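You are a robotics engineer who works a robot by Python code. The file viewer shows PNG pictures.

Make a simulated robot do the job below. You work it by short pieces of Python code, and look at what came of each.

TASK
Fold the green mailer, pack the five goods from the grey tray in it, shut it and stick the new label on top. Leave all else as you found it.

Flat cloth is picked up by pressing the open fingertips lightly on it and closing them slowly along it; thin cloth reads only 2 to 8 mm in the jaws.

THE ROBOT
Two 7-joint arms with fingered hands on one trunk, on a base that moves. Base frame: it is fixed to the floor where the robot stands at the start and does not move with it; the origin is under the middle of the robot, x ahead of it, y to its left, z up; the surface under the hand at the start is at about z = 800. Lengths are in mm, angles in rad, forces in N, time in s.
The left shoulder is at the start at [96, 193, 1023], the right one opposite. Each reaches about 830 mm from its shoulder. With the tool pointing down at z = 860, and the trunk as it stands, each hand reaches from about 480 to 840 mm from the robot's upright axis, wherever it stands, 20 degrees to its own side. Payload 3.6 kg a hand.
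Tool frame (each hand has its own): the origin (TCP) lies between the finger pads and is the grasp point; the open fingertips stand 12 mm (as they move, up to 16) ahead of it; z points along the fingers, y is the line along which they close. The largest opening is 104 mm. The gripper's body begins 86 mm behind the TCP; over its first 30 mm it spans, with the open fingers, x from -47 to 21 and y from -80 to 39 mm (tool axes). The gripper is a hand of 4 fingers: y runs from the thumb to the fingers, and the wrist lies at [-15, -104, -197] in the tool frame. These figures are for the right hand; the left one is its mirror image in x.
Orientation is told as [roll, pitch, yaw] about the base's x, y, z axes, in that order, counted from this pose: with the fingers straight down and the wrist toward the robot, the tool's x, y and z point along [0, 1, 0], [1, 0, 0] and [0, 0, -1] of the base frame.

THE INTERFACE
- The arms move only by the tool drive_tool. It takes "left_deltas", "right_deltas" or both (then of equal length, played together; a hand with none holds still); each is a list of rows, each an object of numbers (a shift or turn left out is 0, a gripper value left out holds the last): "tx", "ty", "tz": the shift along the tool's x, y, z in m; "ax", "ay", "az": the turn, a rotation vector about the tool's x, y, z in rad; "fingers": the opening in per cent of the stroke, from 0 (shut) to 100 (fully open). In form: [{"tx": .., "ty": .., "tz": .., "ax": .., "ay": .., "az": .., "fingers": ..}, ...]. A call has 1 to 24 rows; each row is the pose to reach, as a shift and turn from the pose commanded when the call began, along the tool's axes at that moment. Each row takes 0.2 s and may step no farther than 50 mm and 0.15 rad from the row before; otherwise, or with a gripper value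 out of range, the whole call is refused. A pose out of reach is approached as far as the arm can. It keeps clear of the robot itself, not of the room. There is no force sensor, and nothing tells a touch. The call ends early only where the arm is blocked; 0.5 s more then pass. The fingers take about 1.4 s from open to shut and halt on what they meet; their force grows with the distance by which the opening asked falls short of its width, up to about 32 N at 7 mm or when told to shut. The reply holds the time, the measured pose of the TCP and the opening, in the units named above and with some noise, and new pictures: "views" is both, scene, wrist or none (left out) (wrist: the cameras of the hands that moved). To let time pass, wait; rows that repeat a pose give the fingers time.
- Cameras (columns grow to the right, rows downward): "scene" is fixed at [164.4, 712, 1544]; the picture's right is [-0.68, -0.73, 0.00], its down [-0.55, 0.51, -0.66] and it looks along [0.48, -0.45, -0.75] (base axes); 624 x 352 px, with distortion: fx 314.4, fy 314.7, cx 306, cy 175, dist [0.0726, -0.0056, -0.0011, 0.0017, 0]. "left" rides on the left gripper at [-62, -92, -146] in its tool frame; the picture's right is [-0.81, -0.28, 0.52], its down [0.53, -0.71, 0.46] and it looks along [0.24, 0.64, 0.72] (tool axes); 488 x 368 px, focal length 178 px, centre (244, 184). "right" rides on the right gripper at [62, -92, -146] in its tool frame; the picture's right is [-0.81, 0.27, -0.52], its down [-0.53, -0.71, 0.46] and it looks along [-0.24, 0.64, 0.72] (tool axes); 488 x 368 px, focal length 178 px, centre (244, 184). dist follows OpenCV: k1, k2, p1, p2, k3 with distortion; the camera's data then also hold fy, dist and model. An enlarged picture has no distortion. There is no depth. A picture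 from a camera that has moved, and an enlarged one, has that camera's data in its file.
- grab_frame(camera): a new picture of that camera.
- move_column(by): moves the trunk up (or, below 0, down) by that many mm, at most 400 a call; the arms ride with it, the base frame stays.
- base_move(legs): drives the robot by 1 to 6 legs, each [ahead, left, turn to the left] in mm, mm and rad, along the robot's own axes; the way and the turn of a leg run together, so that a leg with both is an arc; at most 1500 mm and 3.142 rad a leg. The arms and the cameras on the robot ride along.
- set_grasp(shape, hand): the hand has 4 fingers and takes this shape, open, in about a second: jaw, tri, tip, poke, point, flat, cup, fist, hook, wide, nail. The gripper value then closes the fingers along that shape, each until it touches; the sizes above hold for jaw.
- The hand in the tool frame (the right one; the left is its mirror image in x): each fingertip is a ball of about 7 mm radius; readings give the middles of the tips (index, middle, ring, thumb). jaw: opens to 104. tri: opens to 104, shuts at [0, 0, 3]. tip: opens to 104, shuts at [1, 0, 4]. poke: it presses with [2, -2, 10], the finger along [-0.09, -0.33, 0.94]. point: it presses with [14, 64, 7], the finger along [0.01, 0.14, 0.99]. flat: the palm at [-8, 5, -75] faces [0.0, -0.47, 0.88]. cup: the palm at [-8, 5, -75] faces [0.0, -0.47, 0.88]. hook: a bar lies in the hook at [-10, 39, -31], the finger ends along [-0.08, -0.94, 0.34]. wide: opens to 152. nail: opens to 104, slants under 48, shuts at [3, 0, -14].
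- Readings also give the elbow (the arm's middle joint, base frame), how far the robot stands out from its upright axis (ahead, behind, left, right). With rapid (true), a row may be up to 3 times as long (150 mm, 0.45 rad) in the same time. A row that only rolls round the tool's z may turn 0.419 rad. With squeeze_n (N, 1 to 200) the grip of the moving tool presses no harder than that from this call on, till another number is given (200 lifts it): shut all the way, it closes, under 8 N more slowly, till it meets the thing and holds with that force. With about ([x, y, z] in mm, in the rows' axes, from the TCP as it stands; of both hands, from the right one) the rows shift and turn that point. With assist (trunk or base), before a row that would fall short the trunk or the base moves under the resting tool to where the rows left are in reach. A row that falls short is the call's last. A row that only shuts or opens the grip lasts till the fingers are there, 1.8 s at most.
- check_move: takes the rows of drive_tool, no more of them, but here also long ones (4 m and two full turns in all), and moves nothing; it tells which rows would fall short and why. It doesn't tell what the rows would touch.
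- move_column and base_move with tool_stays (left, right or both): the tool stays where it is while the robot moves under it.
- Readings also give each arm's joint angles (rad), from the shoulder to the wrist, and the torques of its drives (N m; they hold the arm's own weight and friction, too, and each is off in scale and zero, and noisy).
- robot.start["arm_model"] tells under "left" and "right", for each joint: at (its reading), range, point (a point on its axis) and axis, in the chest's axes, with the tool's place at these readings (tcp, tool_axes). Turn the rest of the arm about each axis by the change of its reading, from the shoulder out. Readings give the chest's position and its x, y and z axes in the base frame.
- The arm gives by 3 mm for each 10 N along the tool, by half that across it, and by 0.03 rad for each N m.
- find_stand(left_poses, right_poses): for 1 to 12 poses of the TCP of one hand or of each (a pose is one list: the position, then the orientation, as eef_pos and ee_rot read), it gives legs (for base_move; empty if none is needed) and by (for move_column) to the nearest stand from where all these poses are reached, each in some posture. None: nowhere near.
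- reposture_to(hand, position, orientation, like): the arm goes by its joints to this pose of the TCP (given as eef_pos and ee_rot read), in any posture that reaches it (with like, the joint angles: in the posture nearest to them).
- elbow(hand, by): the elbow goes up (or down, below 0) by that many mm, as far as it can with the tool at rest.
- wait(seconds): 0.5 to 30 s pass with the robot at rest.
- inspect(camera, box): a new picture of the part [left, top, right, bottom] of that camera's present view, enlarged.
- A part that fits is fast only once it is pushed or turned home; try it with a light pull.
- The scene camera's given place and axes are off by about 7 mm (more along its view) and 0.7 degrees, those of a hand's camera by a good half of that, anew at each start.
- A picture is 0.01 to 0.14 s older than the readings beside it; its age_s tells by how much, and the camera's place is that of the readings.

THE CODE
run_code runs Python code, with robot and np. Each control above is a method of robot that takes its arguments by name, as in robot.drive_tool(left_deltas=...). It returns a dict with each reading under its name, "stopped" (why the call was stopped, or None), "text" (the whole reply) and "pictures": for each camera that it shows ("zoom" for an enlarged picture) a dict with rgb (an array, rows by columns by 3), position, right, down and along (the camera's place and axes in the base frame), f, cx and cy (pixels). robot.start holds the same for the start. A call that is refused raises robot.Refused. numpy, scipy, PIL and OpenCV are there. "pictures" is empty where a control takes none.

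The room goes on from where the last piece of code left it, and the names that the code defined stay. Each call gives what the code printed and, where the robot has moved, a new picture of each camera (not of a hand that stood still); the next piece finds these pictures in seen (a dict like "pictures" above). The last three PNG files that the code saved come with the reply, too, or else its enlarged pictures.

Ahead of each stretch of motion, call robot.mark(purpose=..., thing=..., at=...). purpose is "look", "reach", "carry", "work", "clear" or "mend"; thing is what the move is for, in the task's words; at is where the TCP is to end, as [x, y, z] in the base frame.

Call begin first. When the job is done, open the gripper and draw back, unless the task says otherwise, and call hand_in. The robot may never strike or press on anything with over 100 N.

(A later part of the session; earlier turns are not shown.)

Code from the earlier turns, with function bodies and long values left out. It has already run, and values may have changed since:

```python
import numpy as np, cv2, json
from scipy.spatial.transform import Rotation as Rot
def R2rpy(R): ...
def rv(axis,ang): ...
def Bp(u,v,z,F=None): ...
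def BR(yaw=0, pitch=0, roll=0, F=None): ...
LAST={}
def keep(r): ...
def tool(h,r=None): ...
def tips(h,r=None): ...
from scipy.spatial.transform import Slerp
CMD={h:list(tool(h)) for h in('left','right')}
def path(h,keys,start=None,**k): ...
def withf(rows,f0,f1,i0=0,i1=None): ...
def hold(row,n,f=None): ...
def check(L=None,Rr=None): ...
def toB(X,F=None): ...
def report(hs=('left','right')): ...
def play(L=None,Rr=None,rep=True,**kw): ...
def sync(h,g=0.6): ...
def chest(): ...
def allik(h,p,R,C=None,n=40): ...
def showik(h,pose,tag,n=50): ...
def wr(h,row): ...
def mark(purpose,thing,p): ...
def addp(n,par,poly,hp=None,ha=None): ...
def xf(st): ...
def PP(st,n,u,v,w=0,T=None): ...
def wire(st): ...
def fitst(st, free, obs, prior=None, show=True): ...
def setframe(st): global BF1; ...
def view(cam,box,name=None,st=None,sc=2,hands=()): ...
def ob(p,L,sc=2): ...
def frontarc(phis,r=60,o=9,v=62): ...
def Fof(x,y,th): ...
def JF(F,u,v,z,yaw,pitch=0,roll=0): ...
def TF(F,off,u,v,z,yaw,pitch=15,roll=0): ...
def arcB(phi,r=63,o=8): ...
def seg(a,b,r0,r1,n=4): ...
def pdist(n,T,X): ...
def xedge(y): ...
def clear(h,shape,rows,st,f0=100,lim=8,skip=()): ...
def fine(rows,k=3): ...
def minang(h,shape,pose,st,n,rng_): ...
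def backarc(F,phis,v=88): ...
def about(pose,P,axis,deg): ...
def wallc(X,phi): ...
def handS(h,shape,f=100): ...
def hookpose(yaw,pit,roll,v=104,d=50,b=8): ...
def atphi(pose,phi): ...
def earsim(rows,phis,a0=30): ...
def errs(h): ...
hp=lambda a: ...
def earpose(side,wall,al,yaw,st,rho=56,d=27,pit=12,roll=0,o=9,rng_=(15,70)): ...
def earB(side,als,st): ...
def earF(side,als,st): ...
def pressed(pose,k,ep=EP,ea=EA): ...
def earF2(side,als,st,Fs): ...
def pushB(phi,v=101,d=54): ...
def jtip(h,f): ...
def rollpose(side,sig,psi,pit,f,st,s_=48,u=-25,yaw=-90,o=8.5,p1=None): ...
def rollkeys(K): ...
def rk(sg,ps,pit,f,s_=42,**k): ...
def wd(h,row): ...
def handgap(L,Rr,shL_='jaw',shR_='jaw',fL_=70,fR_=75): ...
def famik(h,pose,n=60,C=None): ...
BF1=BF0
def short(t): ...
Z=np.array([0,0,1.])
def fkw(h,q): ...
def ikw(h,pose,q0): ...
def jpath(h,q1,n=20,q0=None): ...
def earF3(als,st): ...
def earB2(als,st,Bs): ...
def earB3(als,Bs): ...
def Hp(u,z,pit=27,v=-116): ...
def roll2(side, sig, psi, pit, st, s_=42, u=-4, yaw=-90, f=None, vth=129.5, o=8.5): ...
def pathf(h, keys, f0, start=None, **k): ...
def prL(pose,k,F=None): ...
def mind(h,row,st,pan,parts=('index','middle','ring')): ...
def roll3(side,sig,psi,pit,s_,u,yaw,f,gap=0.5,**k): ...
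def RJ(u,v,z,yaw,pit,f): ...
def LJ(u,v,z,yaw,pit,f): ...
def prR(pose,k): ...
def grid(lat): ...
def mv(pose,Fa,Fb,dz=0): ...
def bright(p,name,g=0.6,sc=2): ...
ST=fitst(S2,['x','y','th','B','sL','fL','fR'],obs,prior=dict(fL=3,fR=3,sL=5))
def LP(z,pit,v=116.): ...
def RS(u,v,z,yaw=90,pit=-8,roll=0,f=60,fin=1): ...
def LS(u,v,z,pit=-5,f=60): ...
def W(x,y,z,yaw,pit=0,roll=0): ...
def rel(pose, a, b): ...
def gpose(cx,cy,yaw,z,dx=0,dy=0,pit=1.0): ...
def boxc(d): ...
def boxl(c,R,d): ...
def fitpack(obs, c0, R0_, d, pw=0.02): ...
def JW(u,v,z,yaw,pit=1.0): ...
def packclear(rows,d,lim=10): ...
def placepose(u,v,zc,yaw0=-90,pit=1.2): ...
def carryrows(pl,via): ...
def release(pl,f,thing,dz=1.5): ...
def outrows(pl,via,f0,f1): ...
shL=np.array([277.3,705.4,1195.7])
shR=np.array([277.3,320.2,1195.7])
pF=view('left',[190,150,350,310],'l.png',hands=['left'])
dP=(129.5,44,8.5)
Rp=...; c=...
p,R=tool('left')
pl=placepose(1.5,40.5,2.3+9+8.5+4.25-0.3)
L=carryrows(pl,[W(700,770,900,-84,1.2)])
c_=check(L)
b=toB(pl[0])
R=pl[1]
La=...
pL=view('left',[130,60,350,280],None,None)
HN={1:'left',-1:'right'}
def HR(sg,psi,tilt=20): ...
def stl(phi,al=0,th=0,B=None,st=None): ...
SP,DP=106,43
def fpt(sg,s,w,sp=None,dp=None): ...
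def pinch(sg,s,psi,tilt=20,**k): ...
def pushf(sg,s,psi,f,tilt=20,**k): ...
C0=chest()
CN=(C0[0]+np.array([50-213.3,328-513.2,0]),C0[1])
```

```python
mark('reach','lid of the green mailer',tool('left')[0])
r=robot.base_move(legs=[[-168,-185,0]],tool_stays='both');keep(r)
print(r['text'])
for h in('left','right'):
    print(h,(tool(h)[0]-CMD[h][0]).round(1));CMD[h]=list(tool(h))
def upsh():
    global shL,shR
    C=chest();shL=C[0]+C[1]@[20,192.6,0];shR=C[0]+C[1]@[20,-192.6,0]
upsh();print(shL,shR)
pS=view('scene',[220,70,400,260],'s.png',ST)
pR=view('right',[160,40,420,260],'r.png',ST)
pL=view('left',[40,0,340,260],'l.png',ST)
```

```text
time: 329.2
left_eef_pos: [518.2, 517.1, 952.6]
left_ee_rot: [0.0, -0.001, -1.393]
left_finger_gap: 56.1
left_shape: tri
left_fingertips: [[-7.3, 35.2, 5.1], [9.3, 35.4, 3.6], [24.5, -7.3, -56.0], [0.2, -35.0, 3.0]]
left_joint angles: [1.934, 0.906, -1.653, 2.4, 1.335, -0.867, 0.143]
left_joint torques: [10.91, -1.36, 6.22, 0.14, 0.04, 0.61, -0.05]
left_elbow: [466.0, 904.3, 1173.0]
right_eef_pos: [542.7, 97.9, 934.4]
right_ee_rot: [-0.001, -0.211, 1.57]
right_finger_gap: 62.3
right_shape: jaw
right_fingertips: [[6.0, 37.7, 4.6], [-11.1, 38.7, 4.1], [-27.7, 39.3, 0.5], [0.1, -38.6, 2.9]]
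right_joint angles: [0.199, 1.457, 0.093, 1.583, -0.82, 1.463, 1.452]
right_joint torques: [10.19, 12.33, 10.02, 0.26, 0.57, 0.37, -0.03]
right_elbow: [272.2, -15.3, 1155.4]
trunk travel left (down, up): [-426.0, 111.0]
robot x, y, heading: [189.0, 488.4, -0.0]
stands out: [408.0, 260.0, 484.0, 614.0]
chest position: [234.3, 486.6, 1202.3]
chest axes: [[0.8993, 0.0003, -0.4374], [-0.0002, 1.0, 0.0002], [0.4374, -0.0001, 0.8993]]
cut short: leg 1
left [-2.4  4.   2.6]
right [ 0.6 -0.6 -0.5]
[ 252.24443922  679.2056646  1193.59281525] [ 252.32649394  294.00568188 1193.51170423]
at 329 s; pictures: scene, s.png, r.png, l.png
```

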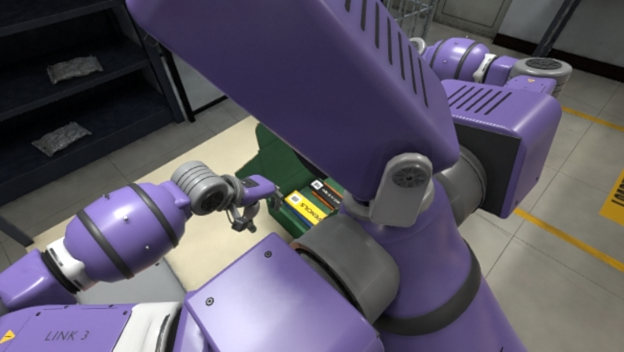

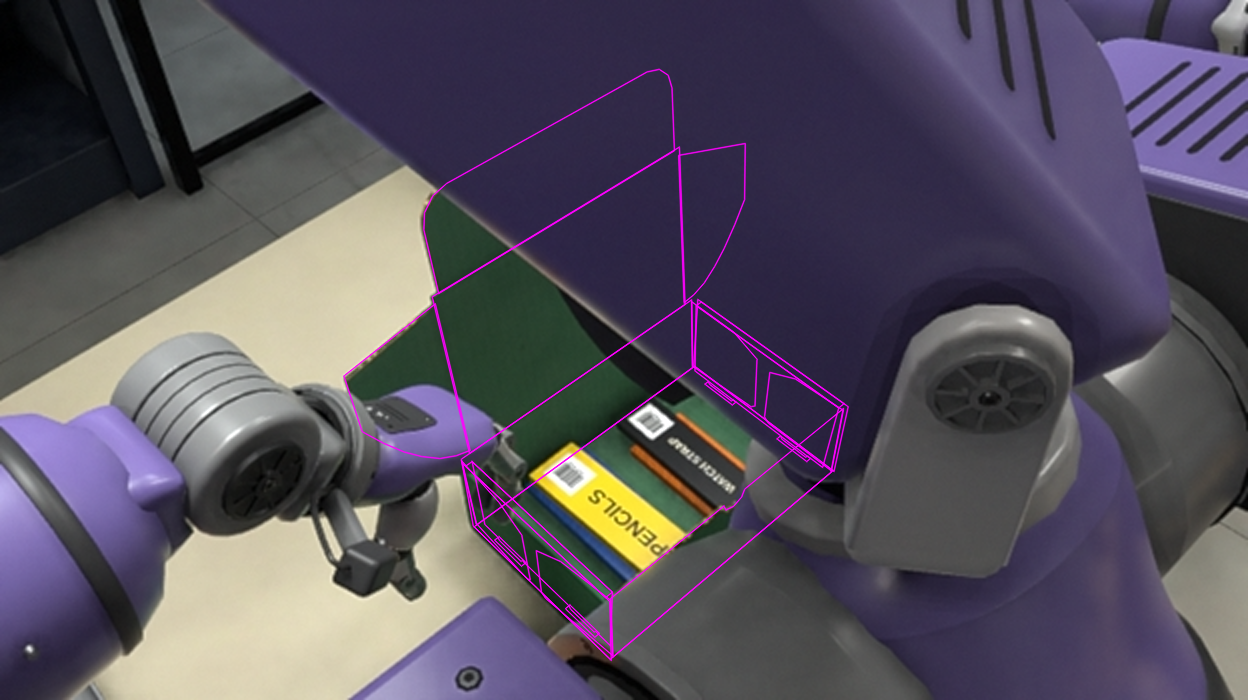

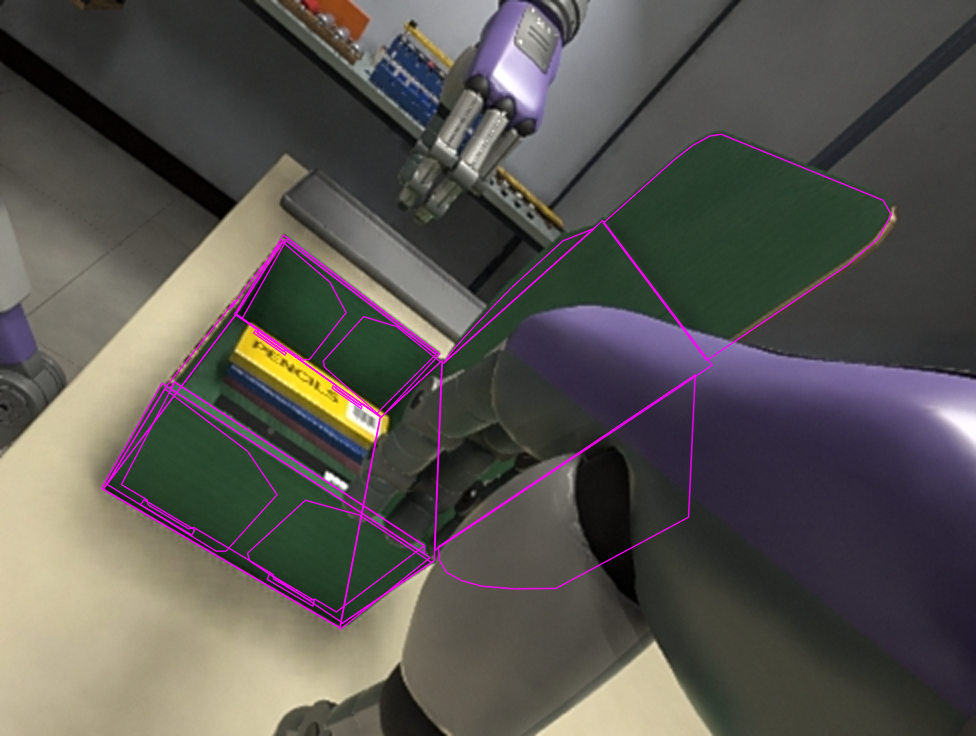

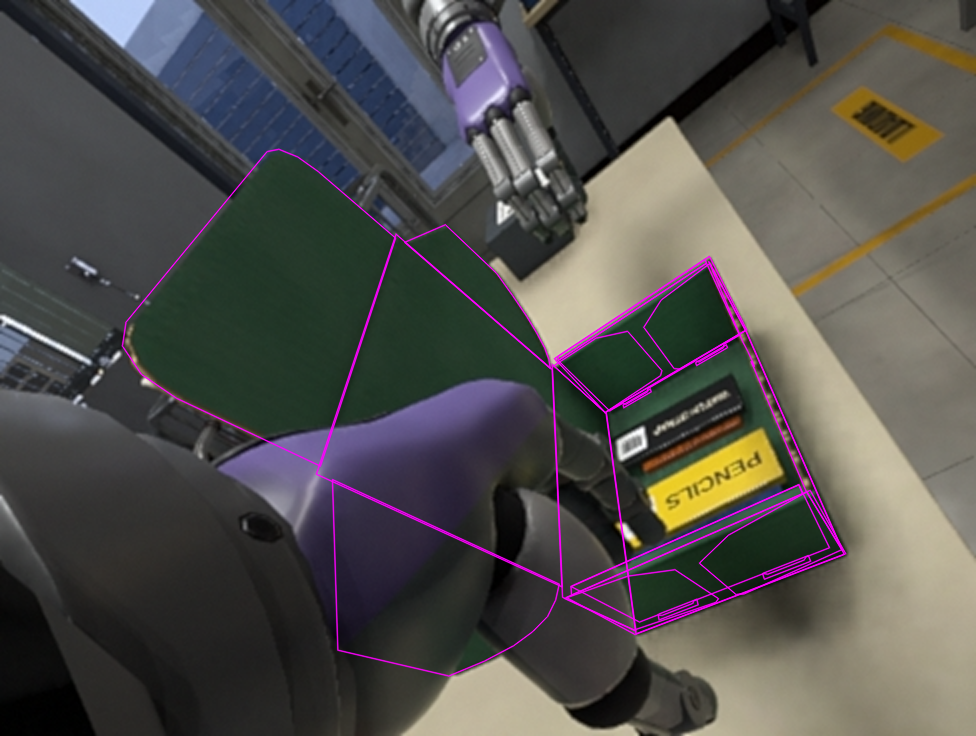

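```python
print(r['stopped']);print({k:v for k,v in r.items() if k not in('pictures','text') and not k.startswith(('left','right'))})
```

```text
None
{'stopped': None, 'time': 329.2, 'trunk travel left (down, up)': [-426.0, 111.0], 'robot x, y, heading': [189.0, 488.4, -0.0], 'stands out': [408.0, 260.0, 484.0, 614.0], 'chest position': [234.3, 486.6, 1202.3], 'chest axes': [[0.8993, 0.0003, -0.4374], [-0.0002, 1.0, 0.0002], [0.4374, -0.0001, 0.8993]], 'cut short': 'leg 1'}
at 329 s; pictures: none, as the robot has not moved
```

```python
r=robot.base_move(legs=[[-144,-160,0]],tool_stays='both');keep(r)
print(r['text'])
for h in('left','right'):
    print(h,(tool(h)[0]-CMD[h][0]).round(1));CMD[h]=list(tool(h))
upsh();print(shL,shR)
pS=view('scene',[220,70,400,260],'s.png',ST)
pR=view('right',[160,40,420,260],'r.png',ST)
pL=view('left',[40,0,340,260],'l.png',ST)
```

```text
time: 334.4
left_eef_pos: [517.8, 516.7, 952.5]
left_ee_rot: [0.0, -0.001, -1.393]
left_finger_gap: 56.1
left_shape: tri
left_fingertips: [[-7.3, 35.2, 5.1], [9.3, 35.4, 3.6], [24.5, -7.3, -56.0], [0.2, -35.0, 3.0]]
left_joint angles: [1.899, 1.094, -1.548, 1.787, 1.965, -1.026, -0.848]
left_joint torques: [12.1, -0.19, 7.41, -0.94, 0.45, 0.45, -0.09]
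left_elbow: [279.5, 785.6, 1174.0]
right_eef_pos: [541.6, 97.7, 934.9]
right_ee_rot: [-0.001, -0.211, 1.57]
right_finger_gap: 62.3
right_shape: jaw
right_fingertips: [[6.0, 37.7, 4.6], [-11.1, 38.7, 4.1], [-27.7, 39.3, 0.5], [0.1, -38.6, 2.9]]
right_joint angles: [1.199, 0.843, -0.527, 1.438, -1.321, 1.553, 1.916]
right_joint torques: [18.97, 6.34, 8.91, 2.7, 0.54, 0.03, 0.02]
right_elbow: [273.8, -89.5, 1049.8]
trunk travel left (down, up): [-426.0, 111.0]
robot x, y, heading: [46.4, 325.6, 0.001]
stands out: [559.0, 260.0, 523.0, 495.0]
chest position: [90.3, 327.2, 1202.3]
chest axes: [[0.8991, -0.0006, -0.4378], [0.0006, 1.0, -0.0001], [0.4378, -0.0002, 0.8991]]
left [-0.4 -0.4 -0.1]
right [-1.1 -0.2  0.5]
[ 108.39970899  519.78813084 1193.52660884] [ 108.16339092  134.58820494 1193.56182684]
at 334 s; pictures: scene, s.png, r.png, l.png
```

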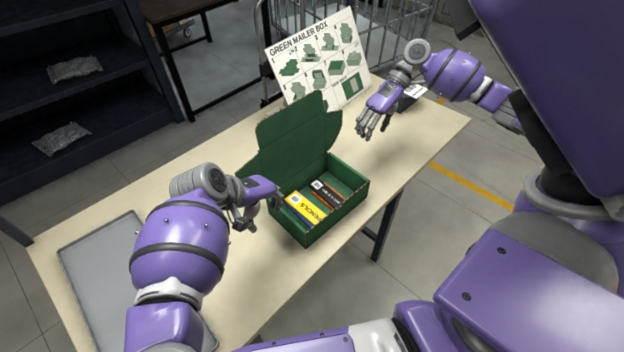

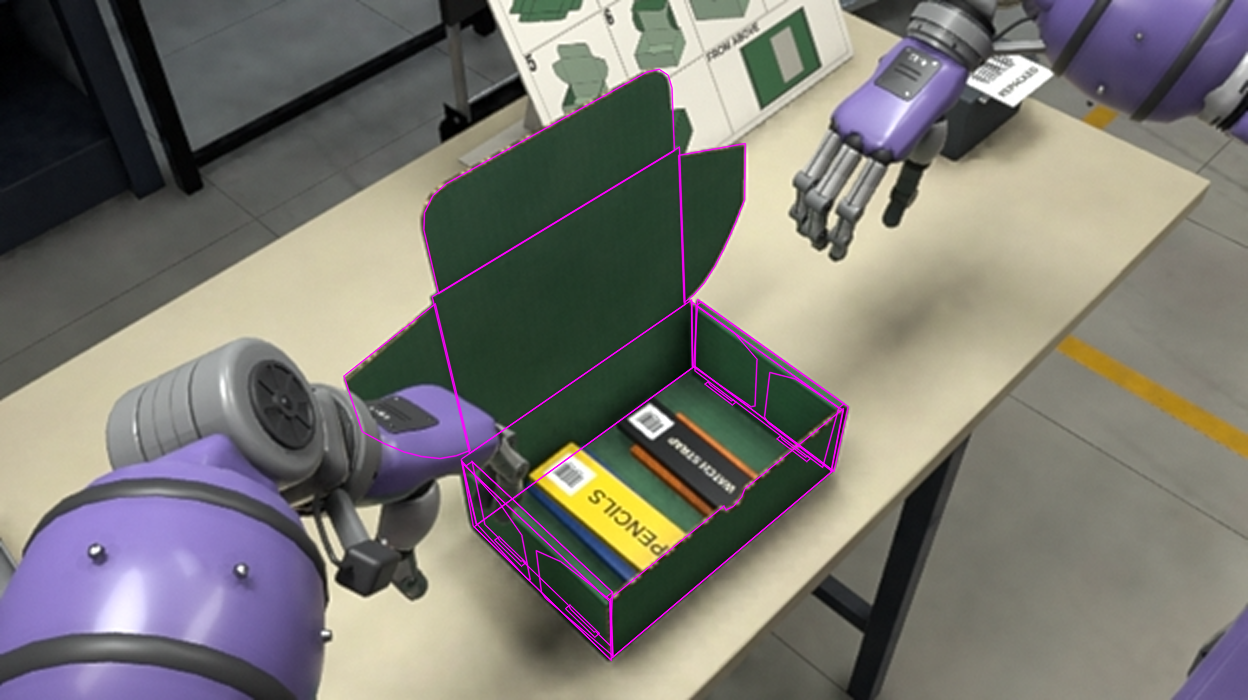

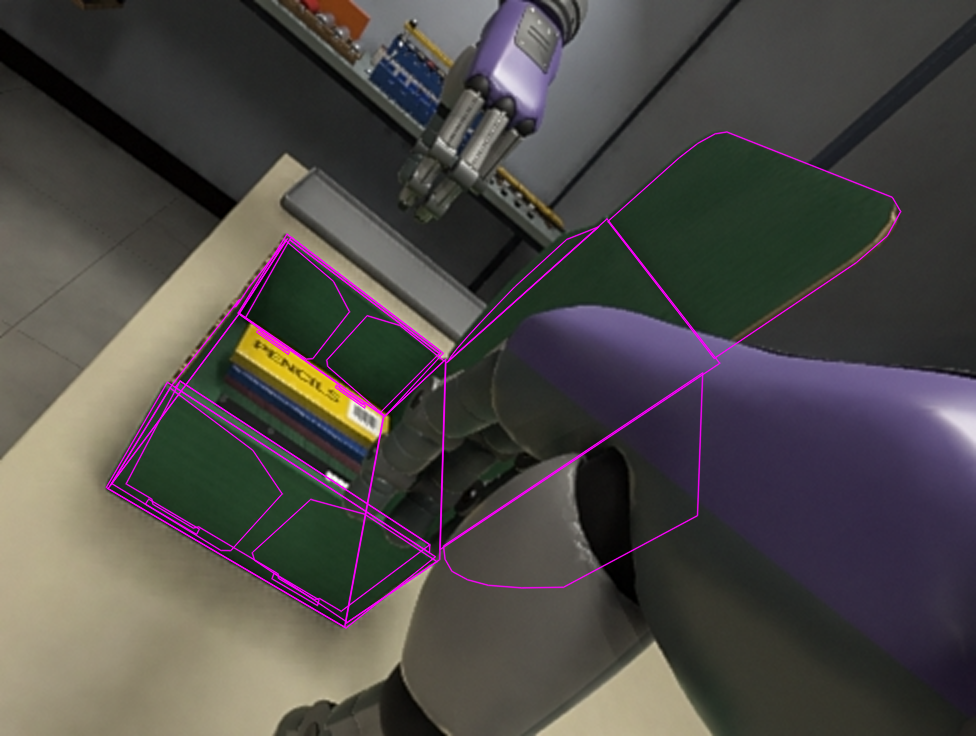

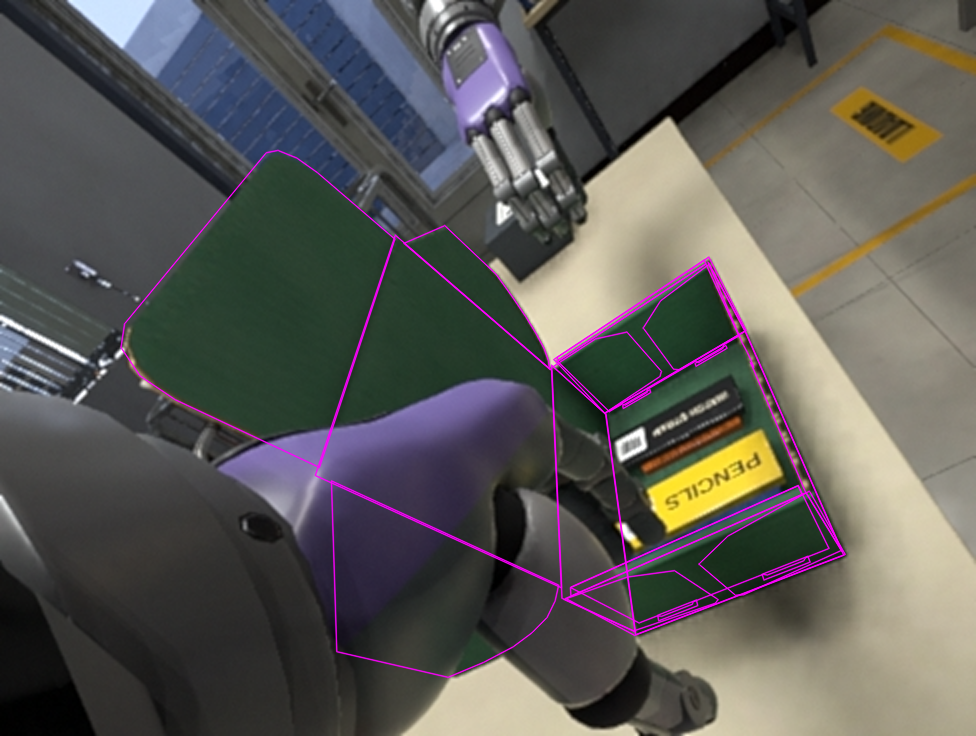

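```python
TILT=28
def tipI(sg,f): return np.array([-sg*8.7,6.5+0.52*f,4.0])
def pinch(sg,s,psi,tilt=TILT,**k):
    R=HR(sg,psi,tilt);return fpt(sg,s,-1.25,**k)-R@[0,0,3.5],R
def pushf(sg,s,psi,f,tilt=TILT,sp=113,dp=40):
    R=HR(sg,psi,tilt);return fpt(sg,s,-9,sp,dp)-R@tipI(sg,f),R
K0={};Q0={}
for sg in(1,-1):
    h=HN[sg];P_=pinch(sg,stl(93,4),20);K0[h]=(P_[0]+sg*62*BF1[2],P_[1])
    for q0 in([0.7,0.6,-0.1,1.9,1.0,-0.75,1.0],):
        q,e=ikw(h,K0[h],np.array(q0));Q0[h]=q
        rows=jpath(h,q,n=24)
        print(h,q.round(2),e,'elbow',toB(fkw(h,q)[2][3]).round())
        print(np.array([toB(r[0]) for r in rows[::3]]).round().tolist())
        print(clear(h,'jaw',rows,ST,100 if sg<0 else 54,lim=40))
    for nm,P_ in(('pinch',P_),('mid',pinch(sg,stl(90,55),35)),('push',pushf(sg,stl(85,100),32,70)),('end',pushf(sg,stl(35,100),25,70))):
        q,e=ikw(h,P_,q);print(nm,toB(P_[0]).round(),wd(h,P_),q.round(2),toB(fkw(h,q)[2][3]).round())
```

```text
left [ 0.68  0.74 -0.06  1.86  1.14 -0.82  0.93] 0.0002718301788473059 elbow [-345.  401.  175.]
[[-17.0, 188.0, 152.0], [-6.0, 159.0, 155.0], [6.0, 134.0, 161.0], [18.0, 116.0, 169.0], [33.0, 109.0, 179.0], [50.0, 116.0, 187.0], [66.0, 139.0, 192.0], [80.0, 180.0, 192.0]]
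ring-lid:-0.9@14 ring-fL:-10.6@17 palm-lid:32.7@10 palm-fL:27.2@13 ring-tuck:20.9@12 palm-tuck:34.9@13 middle-lid:-2.3@15 middle-fL:-9.5@18 middle-tuck:12.7@14 index-lid:-2@17 index-fL:-9.1@18 index-tuck:6.3@15
pinch [ 85. 155. 187.] 386 [ 0.73  0.64 -0.17  1.95  0.9  -0.85  1.12] [-330.  374.  157.]
mid [ 46. 137. 187.] 312 [ 0.56  0.47 -0.15  2.25  0.34 -1.04  1.49] [-369.  329.  118.]
push [ -9.  95. 183.] 268 [ 0.43  0.42 -0.21  2.42  0.23 -1.08  1.51] [-405.  314.  106.]
end [-76. 100. 105.] 277 [ 0.07  0.55 -0.17  2.38  0.3  -0.66  1.42] [-500.  352.  134.]
right [ 0.69  0.73 -0.07  1.86  1.13 -0.82  0.93] 0.0002412740162619277 elbow [-345. -401.  174.]
[[5.0, -230.0, 134.0], [37.0, -166.0, 202.0], [70.0, -149.0, 283.0], [104.0, -175.0, 343.0], [136.0, -221.0, 361.0], [158.0, -261.0, 334.0], [157.0, -271.0, 277.0], [125.0, -246.0, 217.0]]
ring-fR:30.3@3 ring-lid:28.2@3 ring-tuck:19.9@4 middle-tuck:26.4@5 thumb-fR:27.9@5 index-tuck:39@5
pinch [  85. -155.  187.] 387 [ 0.73  0.63 -0.17  1.94  0.9  -0.86  1.12] [-330. -374.  157.]
mid [  46. -137.  187.] 313 [ 0.56  0.46 -0.15  2.25  0.34 -1.04  1.49] [-369. -329.  117.]
push [ -9. -95. 183.] 269 [ 0.44  0.42 -0.22  2.42  0.23 -1.08  1.51] [-405. -314.  105.]
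end [ -76. -100.  105.] 278 [ 0.08  0.55 -0.18  2.38  0.29 -0.66  1.42] [-500. -352.  133.]
at 334 s; pictures: none, as the robot has not moved
```

```python
def seq(sg):
    out=[pinch(sg,stl(93,4),20)]
    out+=[pinch(sg,stl(93-3*t,10+45*t),20+12*t) for t in np.linspace(0,1,4)]
    out+=[pushf(sg,stl(90-5*t,55+45*t),32-7*t,70*t) for t in np.linspace(0.33,1,3)]
    out+=[pushf(sg,stl(85-50*t,100),25-5*t,70) for t in np.linspace(0.25,1,4)]
    return [(p,R,None) for p,R in out]
La=path('left',[(Bp(25,235,175),Slerp([0,1],Rot.from_matrix([CMD['left'][1],K0['left'][1]]))(0.5).as_matrix()),K0['left']],v=40,w=0.14,blend=40)
print(len(La),clear('left','jaw',La,ST,54,lim=40))
print(check(La[::2]+[La[-1]]+seq(1)))
for dv,du,dz in((40,0,0),(60,-20,0),(80,-20,-10)):
    T_=(K0['right'][0]+[du,-dv,dz],K0['right'][1])
    for q0 in([0.7,0.6,-0.1,1.9,1.0,-0.75,1.0],[0.7,0.9,-0.3,1.9,1.0,-0.5,1.2]):
        q,e=ikw('right',T_,np.array(q0));rows=jpath('right',q,n=24)
        print(dv,du,q.round(2),toB(fkw('right',q)[2][3]).round(),clear('right','jaw',rows,ST,62,lim=60))
print(np.array([r[0] for r in rows[::3]]).round().tolist())
```

```text
16 index-fL:34.8@11
every row is in reach
40 0 [ 0.67  0.82 -0.03  1.78  1.31 -0.79  0.81] [-353. -420.  191.] ring-fR:28.6@3 palm-fR:58.5@1 middle-fR:39.2@3 ring-lid:38.4@3 index-fR:54.4@3 middle-lid:45.4@4 middle-tuck:36.3@5 ring-tuck:35@4 thumb-fR:34.9@5 index-lid:54.4@4 index-tuck:44@5
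40 0 [ 0.78  1.11 -0.39  1.78  1.46 -0.47  0.91] [-355. -467.  261.] ring-fR:36.8@3 middle-fR:51.3@3 ring-lid:48.3@4 ring-tuck:45.6@5 middle-lid:55.9@4 middle-tuck:51.1@6 thumb-fR:49.5@5 index-tuck:59.9@6
60 -20 [ 0.57  0.87  0.04  1.81  1.4  -0.77  0.76] [-376. -433.  199.] ring-fR:31.3@3 palm-fR:59.6@1 middle-fR:42.1@3 ring-lid:42.5@3 index-fR:57.3@3 middle-lid:49.9@4 middle-tuck:43.1@5 ring-tuck:40.7@4 thumb-fR:38.7@5 index-lid:58.9@4 index-tuck:50.5@5
60 -20 [ 0.66  1.2  -0.32  1.81  1.62 -0.41  0.8 ] [-376. -481.  280.] ring-fR:41.8@3 middle-fR:56.3@3 ring-lid:55.9@4 ring-tuck:55.6@5 thumb-fR:57.4@5
80 -20 [ 0.55  0.89  0.05  1.74  1.49 -0.75  0.65] [-380. -437.  203.] ring-fR:31.6@3 middle-fR:42@3 ring-lid:44.2@3 index-fR:56.9@3 middle-lid:51.6@4 middle-tuck:46.5@5 ring-tuck:43.6@4 thumb-fR:38.4@5 index-lid:59.8@4 index-tuck:52.4@5
80 -20 [ 0.65  1.22 -0.34  1.74  1.82 -0.4   0.6 ] [-379. -483.  285.] ring-fR:43.4@3 middle-fR:57.4@3 ring-lid:58.9@4 ring-tuck:58.9@5 thumb-fR:57.1@5
[[541.0, 99.0, 934.0], [554.0, 144.0, 996.0], [577.0, 148.0, 1069.0], [610.0, 114.0, 1124.0], [645.0, 61.0, 1140.0], [668.0, 13.0, 1112.0], [668.0, -8.0, 1056.0], [637.0, 6.0, 1001.0]]
at 334 s; pictures: scene
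```

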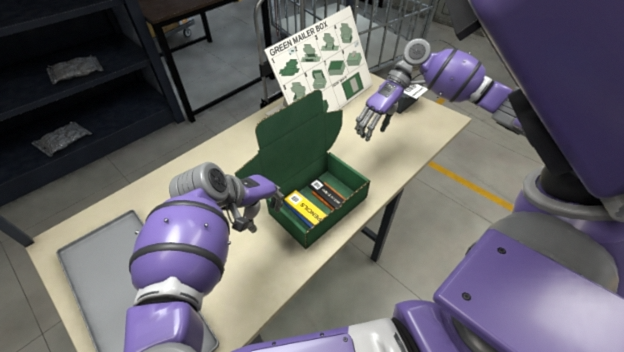

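```python
T_=(K0['right'][0]+[-5,-40,0],K0['right'][1])
q,e=ikw('right',T_,np.array([0.7,0.75,-0.2,1.9,1.0,-0.62,1.1]));rows=jpath('right',q,n=24)
print(q.round(2),clear('right','jaw',rows,ST,62,lim=45))
mark('reach','right lid flap of the mailer',K0['right'][0])
r=keep(robot.reposture_to(hand='right',position=[float(a) for a in T_[0]],orientation=[float(a) for a in R2rpy(T_[1])],like=[float(a) for a in q]))
print(r['stopped'],LAST['right_joint angles']);CMD['right']=[T_[0].copy(),T_[1].copy()]
keep(robot.set_grasp(shape='tri',hand='right'));report(['right'])
CMD['right']=list(tool('right'))
Ra=withf(path('right',[K0['right']],v=20,n=5),100,56,0,4)
La=withf(La,54,56)
Ra=hold((CMD['right'][0],CMD['right'][1]),len(La)-len(Ra))+Ra
c_=check(La,Ra);print(c_);assert 'short' not in c_
mark('reach','lid flaps of the mailer',K0['left'][0]);play(La,Ra)
pS=view('scene',[220,70,400,260],'s.png',ST,hands=['left','right'])
pR=view('right',[120,60,400,330],'r.png',ST,hands=['right'])
pL=view('left',[88,60,368,330],'l.png',ST,hands=['left'])
```

```text
[ 0.68  0.98 -0.18  1.8   1.39 -0.62  0.88] ring-fR:32.8@3 ring-tuck:41.4@5 thumb-fR:42.3@5
None [0.672, 0.97, -0.173, 1.799, 1.374, -0.628, 0.874]
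right tcpB [  79.3 -256.6  187.9] err [-0.3  0.3  0.7] [-0.002 -0.    -0.001] gap 97.9 tips [[9.6, 59.3, 3.3], [-10.1, 57.8, 3.9], [-26.2, -6.6, -50.9], [-0.6, -59.2, 1.7]]
   tipsB [[137.5, -270.0, 194.9], [133.1, -277.7, 177.2], [53.5, -308.1, 188.8], [24.1, -235.2, 186.5]]
   q [0.672, 0.97, -0.173, 1.799, 1.374, -0.628, 0.874] tau [14.05, 8.57, 9.98, 2.92, 0.05, 1.16, -0.08] elbowB [-360. -448.  224.]
t 339.5 chest [89.9, 325.4, 1203.9]
every row is in reach
left tcpB [ 85.6 214.2 188.5] err [ 1.  -2.7  1.3] [-0.    -0.001 -0.   ] gap 57.9 tips [[-8.1, 36.0, 4.1], [9.0, 36.2, 3.9], [24.5, -7.3, -56.0], [-0.3, -37.3, 3.1]]
   tipsB [[122.0, 219.5, 193.8], [119.4, 227.3, 178.8], [57.9, 269.0, 193.1], [51.5, 198.7, 187.3]]
   q [2.175, 1.236, -2.173, 1.855, 2.463, 0.124, 0.325] tau [10.63, -3.18, 7.53, -0.93, 0.09, 0.79, -0.16] elbowB [-302.  479.  397.]
right tcpB [  84.8 -217.2  186.1] err [ 0.1 -0.3 -1.1] [-0.002  0.001 -0.   ] gap 48.0 tips [[7.8, 30.9, 3.8], [-8.9, 31.4, 3.2], [-24.7, -8.0, -55.6], [0.8, -27.4, 1.8]]
   tipsB [[116.2, -221.2, 191.2], [113.8, -229.3, 176.7], [56.5, -271.5, 190.5], [59.7, -206.0, 186.0]]
   q [0.73, 0.895, -0.234, 1.854, 1.176, -0.66, 1.038] tau [14.54, 7.59, 9.66, 3.31, 0.02, 1.27, -0.14] elbowB [-344. -434.  211.]
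t 343.5 chest [91.3, 325.7, 1201.0]
at 344 s; pictures: scene, right, left, s.png, r.png, l.png
```

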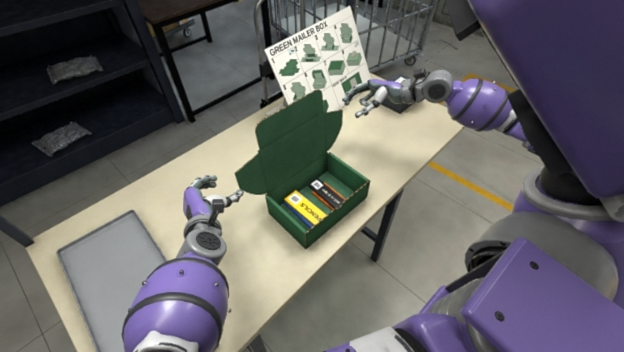

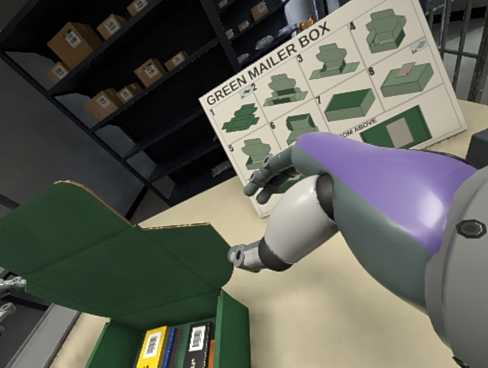

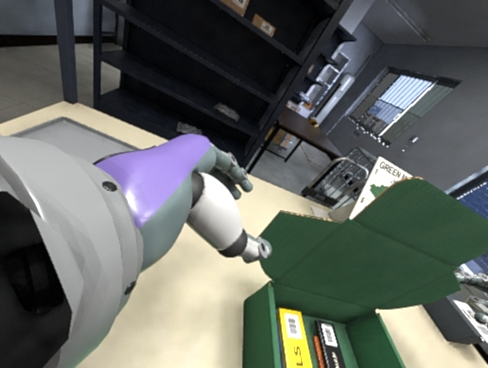

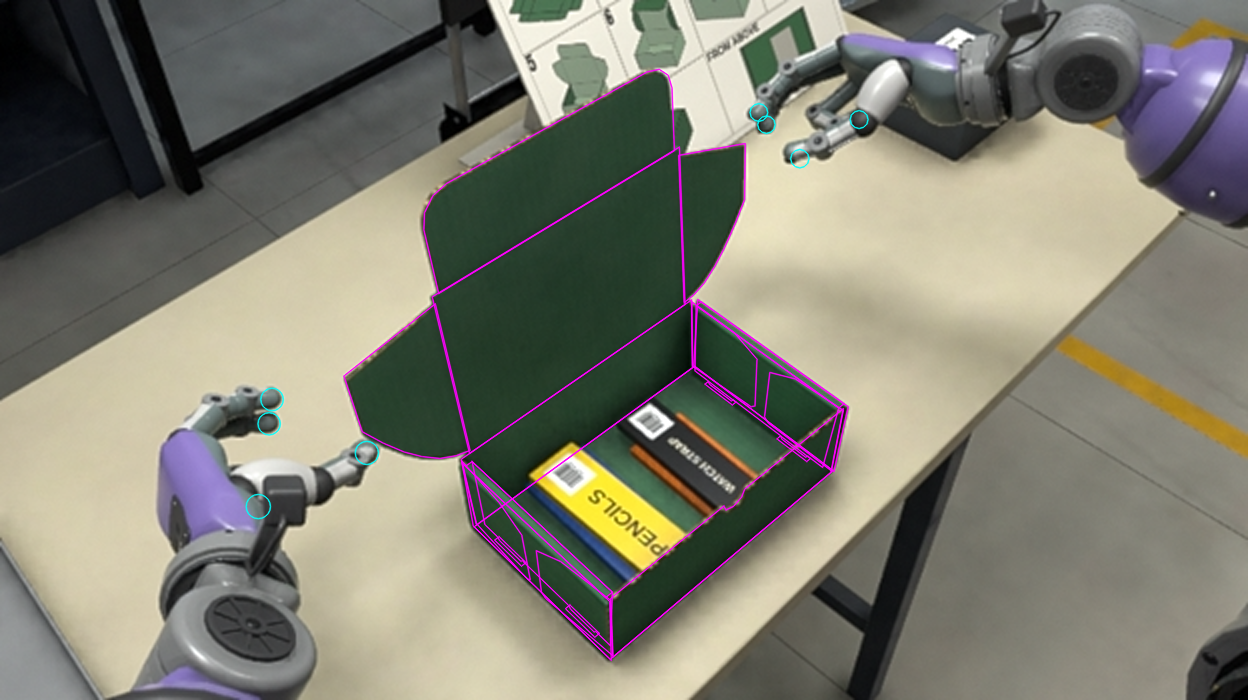

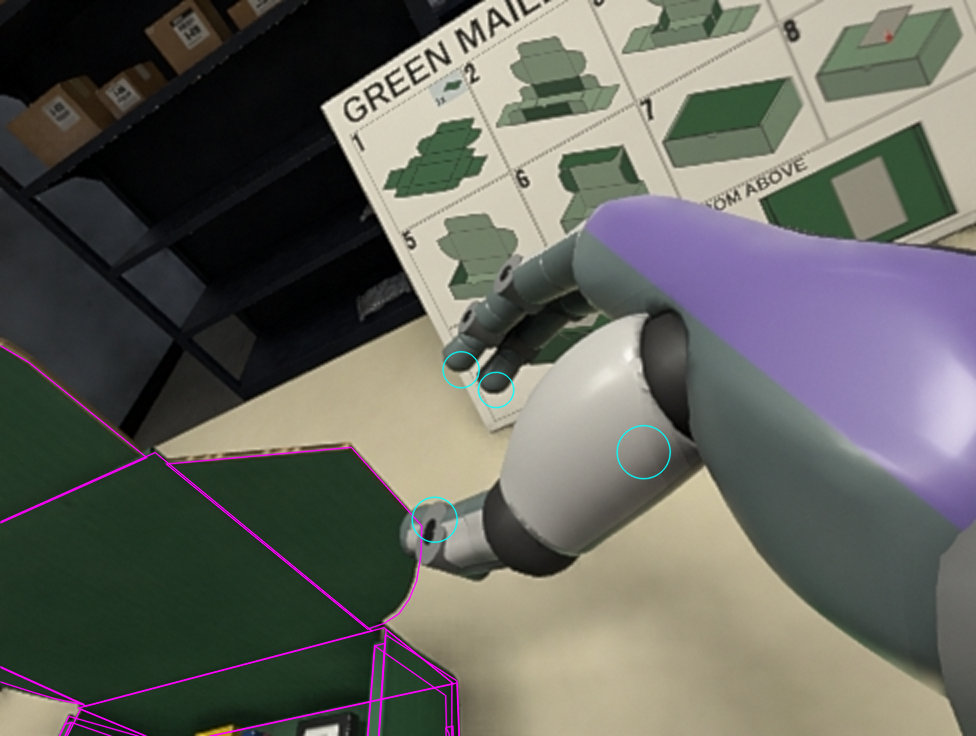

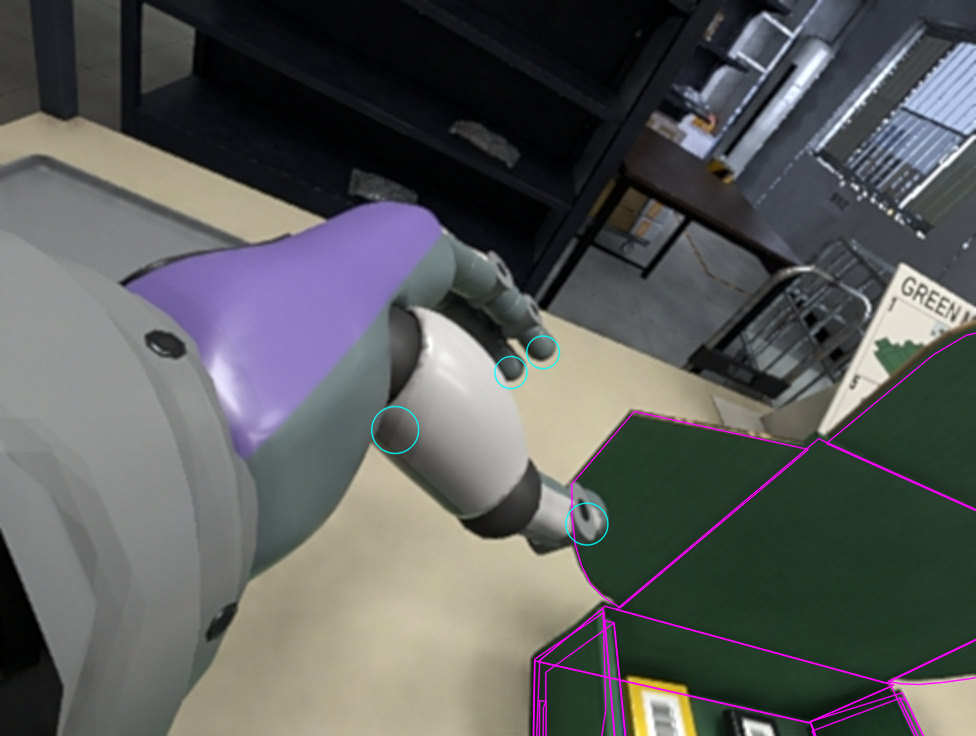

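```python
rows={}
for sg in(1,-1):
    h=HN[sg];P_=pinch(sg,stl(93,4),20)
    if sg>0: P_=(P_[0]+1.5*BF1[2]+2*BF1[1],P_[1])
    rows[h]=path(h,[P_],v=20,n=5);rows[h]+=[(P_[0],P_[1],0)]
c_=check(rows['left'],rows['right']);print(c_);assert 'short' not in c_
mark('reach','lid flaps of the mailer',rows['left'][-1][0]);play(rows['left'],rows['right'],squeeze_n=16)
pS=view('scene',[220,70,400,260],'s.png',ST)
pR=view('right',[120,60,400,330],'r.png',ST)
pL=view('left',[88,60,368,330],'l.png',ST)
```

```text
every row is in reach
left tcpB [ 89.  154.  188.4] err [ 2.4 -2.4  1.2] [ 0.001 -0.003 -0.005] gap 0.0 tips [[-8.0, 3.8, 3.3], [7.9, 6.2, 3.6], [25.1, -7.5, -60.4], [-0.1, -7.5, 2.7]]
   tipsB [[94.8, 149.0, 193.9], [94.7, 156.6, 179.8], [60.0, 212.7, 194.6], [82.8, 149.2, 187.2]]
   q [2.285, 1.061, -2.334, 1.93, 2.641, 0.328, 0.265] tau [12.09, -2.8, 7.44, -2.25, -0.14, 1.0, -0.07] elbowB [-256.  451.  420.]
right tcpB [  84.7 -155.2  184.9] err [ 0.1 -0.3 -2.3] [-0.005 -0.     0.003] gap 0.7 tips [[8.9, 5.0, 2.6], [-6.3, 4.7, 3.6], [-24.8, -7.1, -61.9], [-0.2, -7.9, 2.2]]
   tipsB [[91.6, -150.8, 191.5], [89.2, -156.6, 177.7], [55.5, -215.1, 192.3], [77.9, -150.8, 183.7]]
   q [0.771, 0.75, -0.291, 1.943, 0.895, -0.752, 1.227] tau [17.0, 6.1, 10.04, 3.38, -0.2, 1.4, 0.02] elbowB [-327. -401.  181.]
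t 348.0 chest [91.5, 325.6, 1201.0]
at 348 s; pictures: scene, right, left, s.png, r.png, l.png
```

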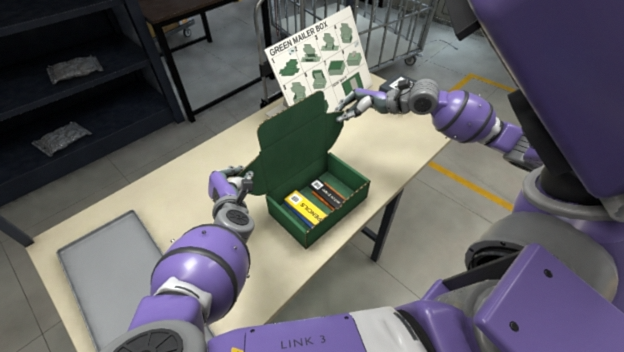

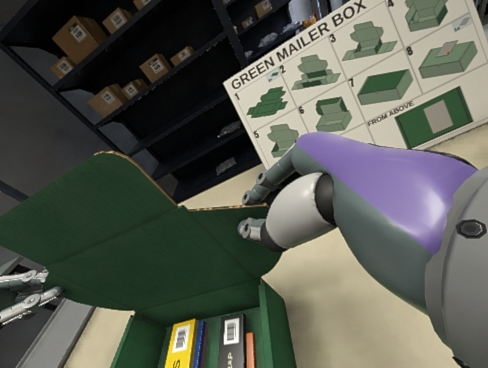

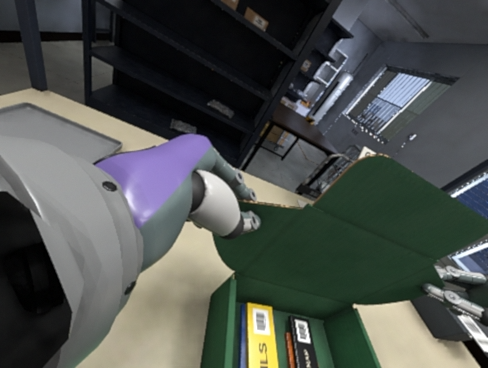

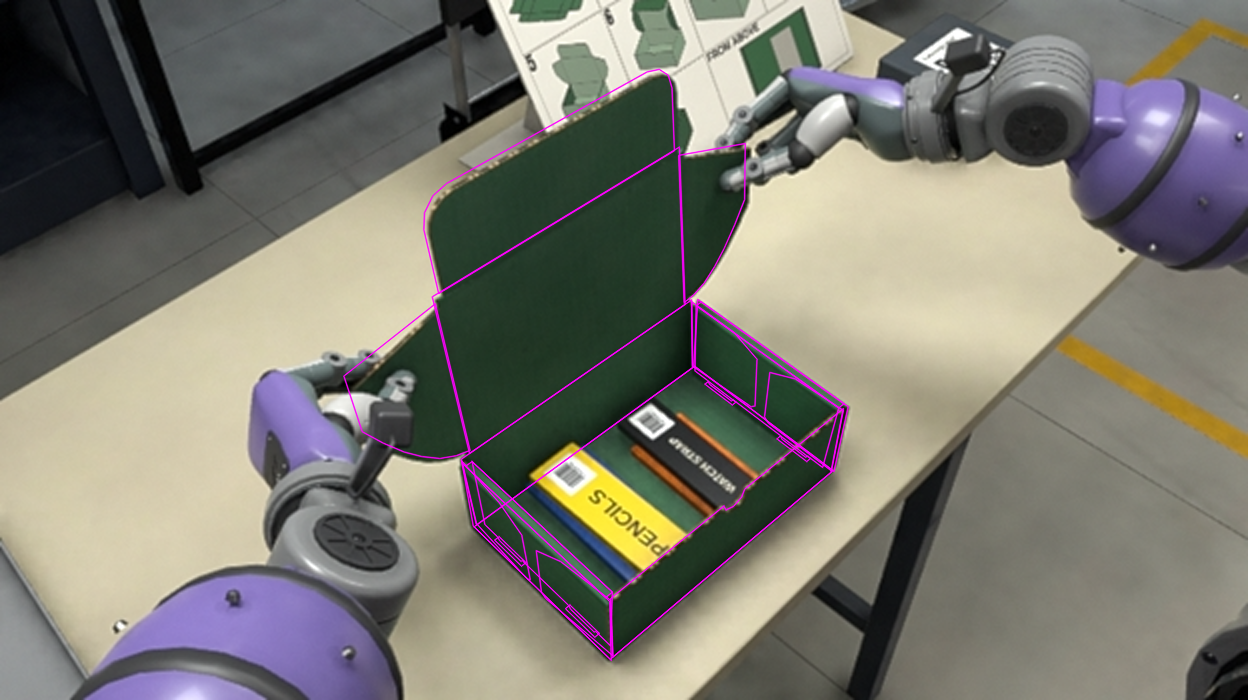

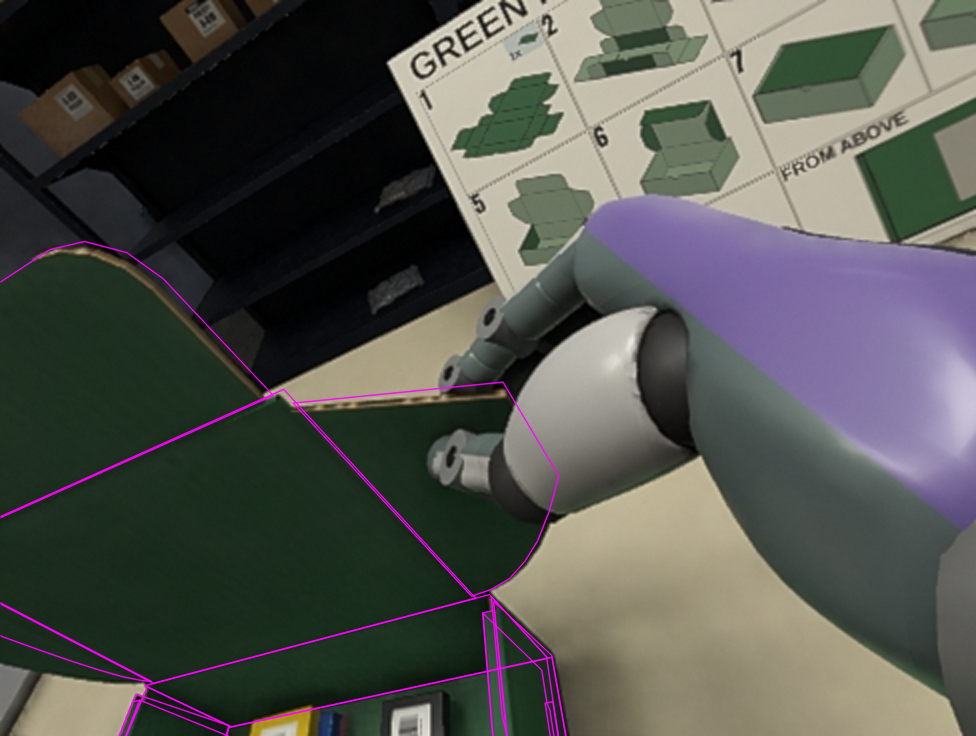

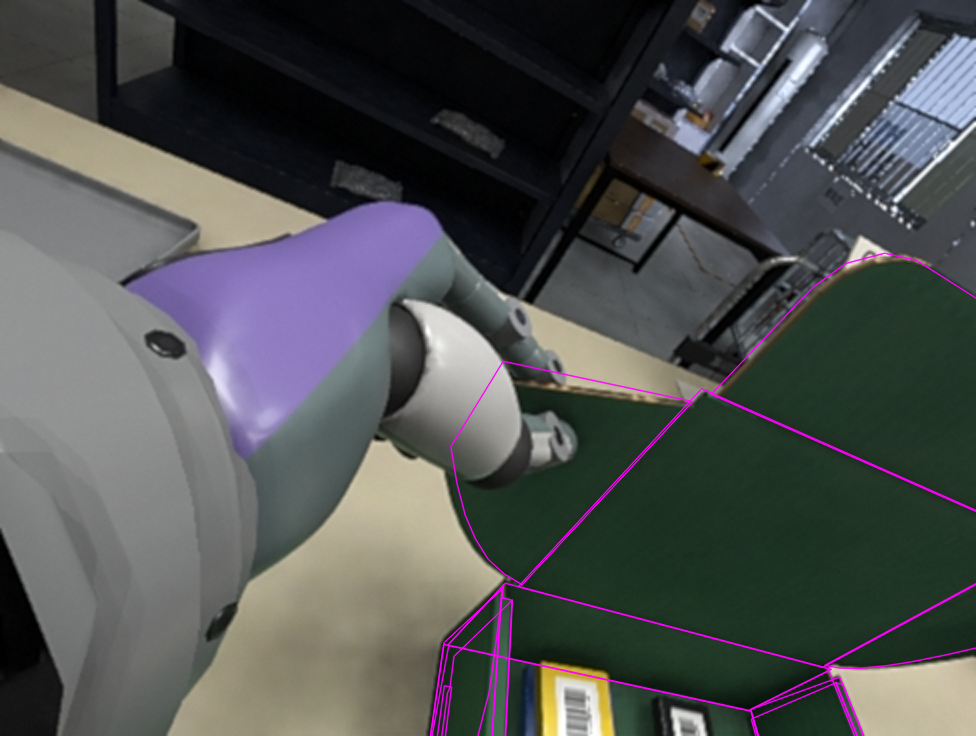

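```python
rows={}
for sg in(1,-1):
    h=HN[sg];out=[]
    for t in (0.1,0.25,0.42,0.6,0.77,0.92,1.0):
        P_=pinch(sg,stl(93-1.5*t,4+48*t),20+14*min(1,t*1.6),dp=42.5)
        off=(1.5*BF1[2]+(2-3*t)*BF1[1]-1.0*t*Z) if sg>0 else 1.5*t*Z
        out.append((P_[0]+off,P_[1],None))
    rows[h]=out
c_=check(rows['left'],rows['right']);print(c_);assert 'short' not in c_
mark('work','lid flaps of the mailer',rows['left'][-1][0]);play(rows['left'],rows['right'])
s_=stl(91.5,52)
pS=view('scene',[220,70,400,260],'s.png',s_)
pR=view('right',[120,60,400,330],'r.png',s_)
pL=view('left',[88,60,368,330],'l.png',s_)
```

```text
every row is in reach
left tcpB [ 51.3 145.7 189. ] err [2.1 5.5 1.9] [-0.    -0.009  0.005] gap 0.0 tips [[-8.3, 6.1, 4.0], [10.6, 3.9, 1.9], [24.9, -4.0, -64.8], [-1.3, -8.0, 3.1]]
   tipsB [[60.5, 143.0, 194.5], [52.8, 150.6, 178.8], [9.1, 200.4, 197.1], [46.6, 138.4, 188.7]]
   q [2.431, 0.956, -2.566, 2.222, 2.873, 0.869, 0.239] tau [8.27, -8.46, 5.9, 1.45, -0.66, -1.22, -0.36] elbowB [-239.  437.  448.]
right tcpB [  50.9 -141.3  188.8] err [ 0.6 -2.6 -0.8] [-0.001  0.003 -0.007] gap 1.3 tips [[8.8, 4.4, 2.5], [-11.1, 4.0, 2.7], [-25.3, -4.0, -66.0], [-1.0, -8.0, 1.8]]
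   tipsB [[58.1, -138.5, 195.4], [52.5, -145.9, 177.7], [7.9, -196.9, 197.6], [44.9, -135.8, 187.1]]
   q [0.602, 0.572, -0.209, 2.227, 0.356, -0.998, 1.587] tau [14.6, 2.08, 2.92, 5.92, 0.44, 2.09, 0.06] elbowB [-361. -357.  137.]
t 349.8 chest [91.1, 325.8, 1201.1]
at 350 s; pictures: scene, right, left, s.png, r.png, l.png
```

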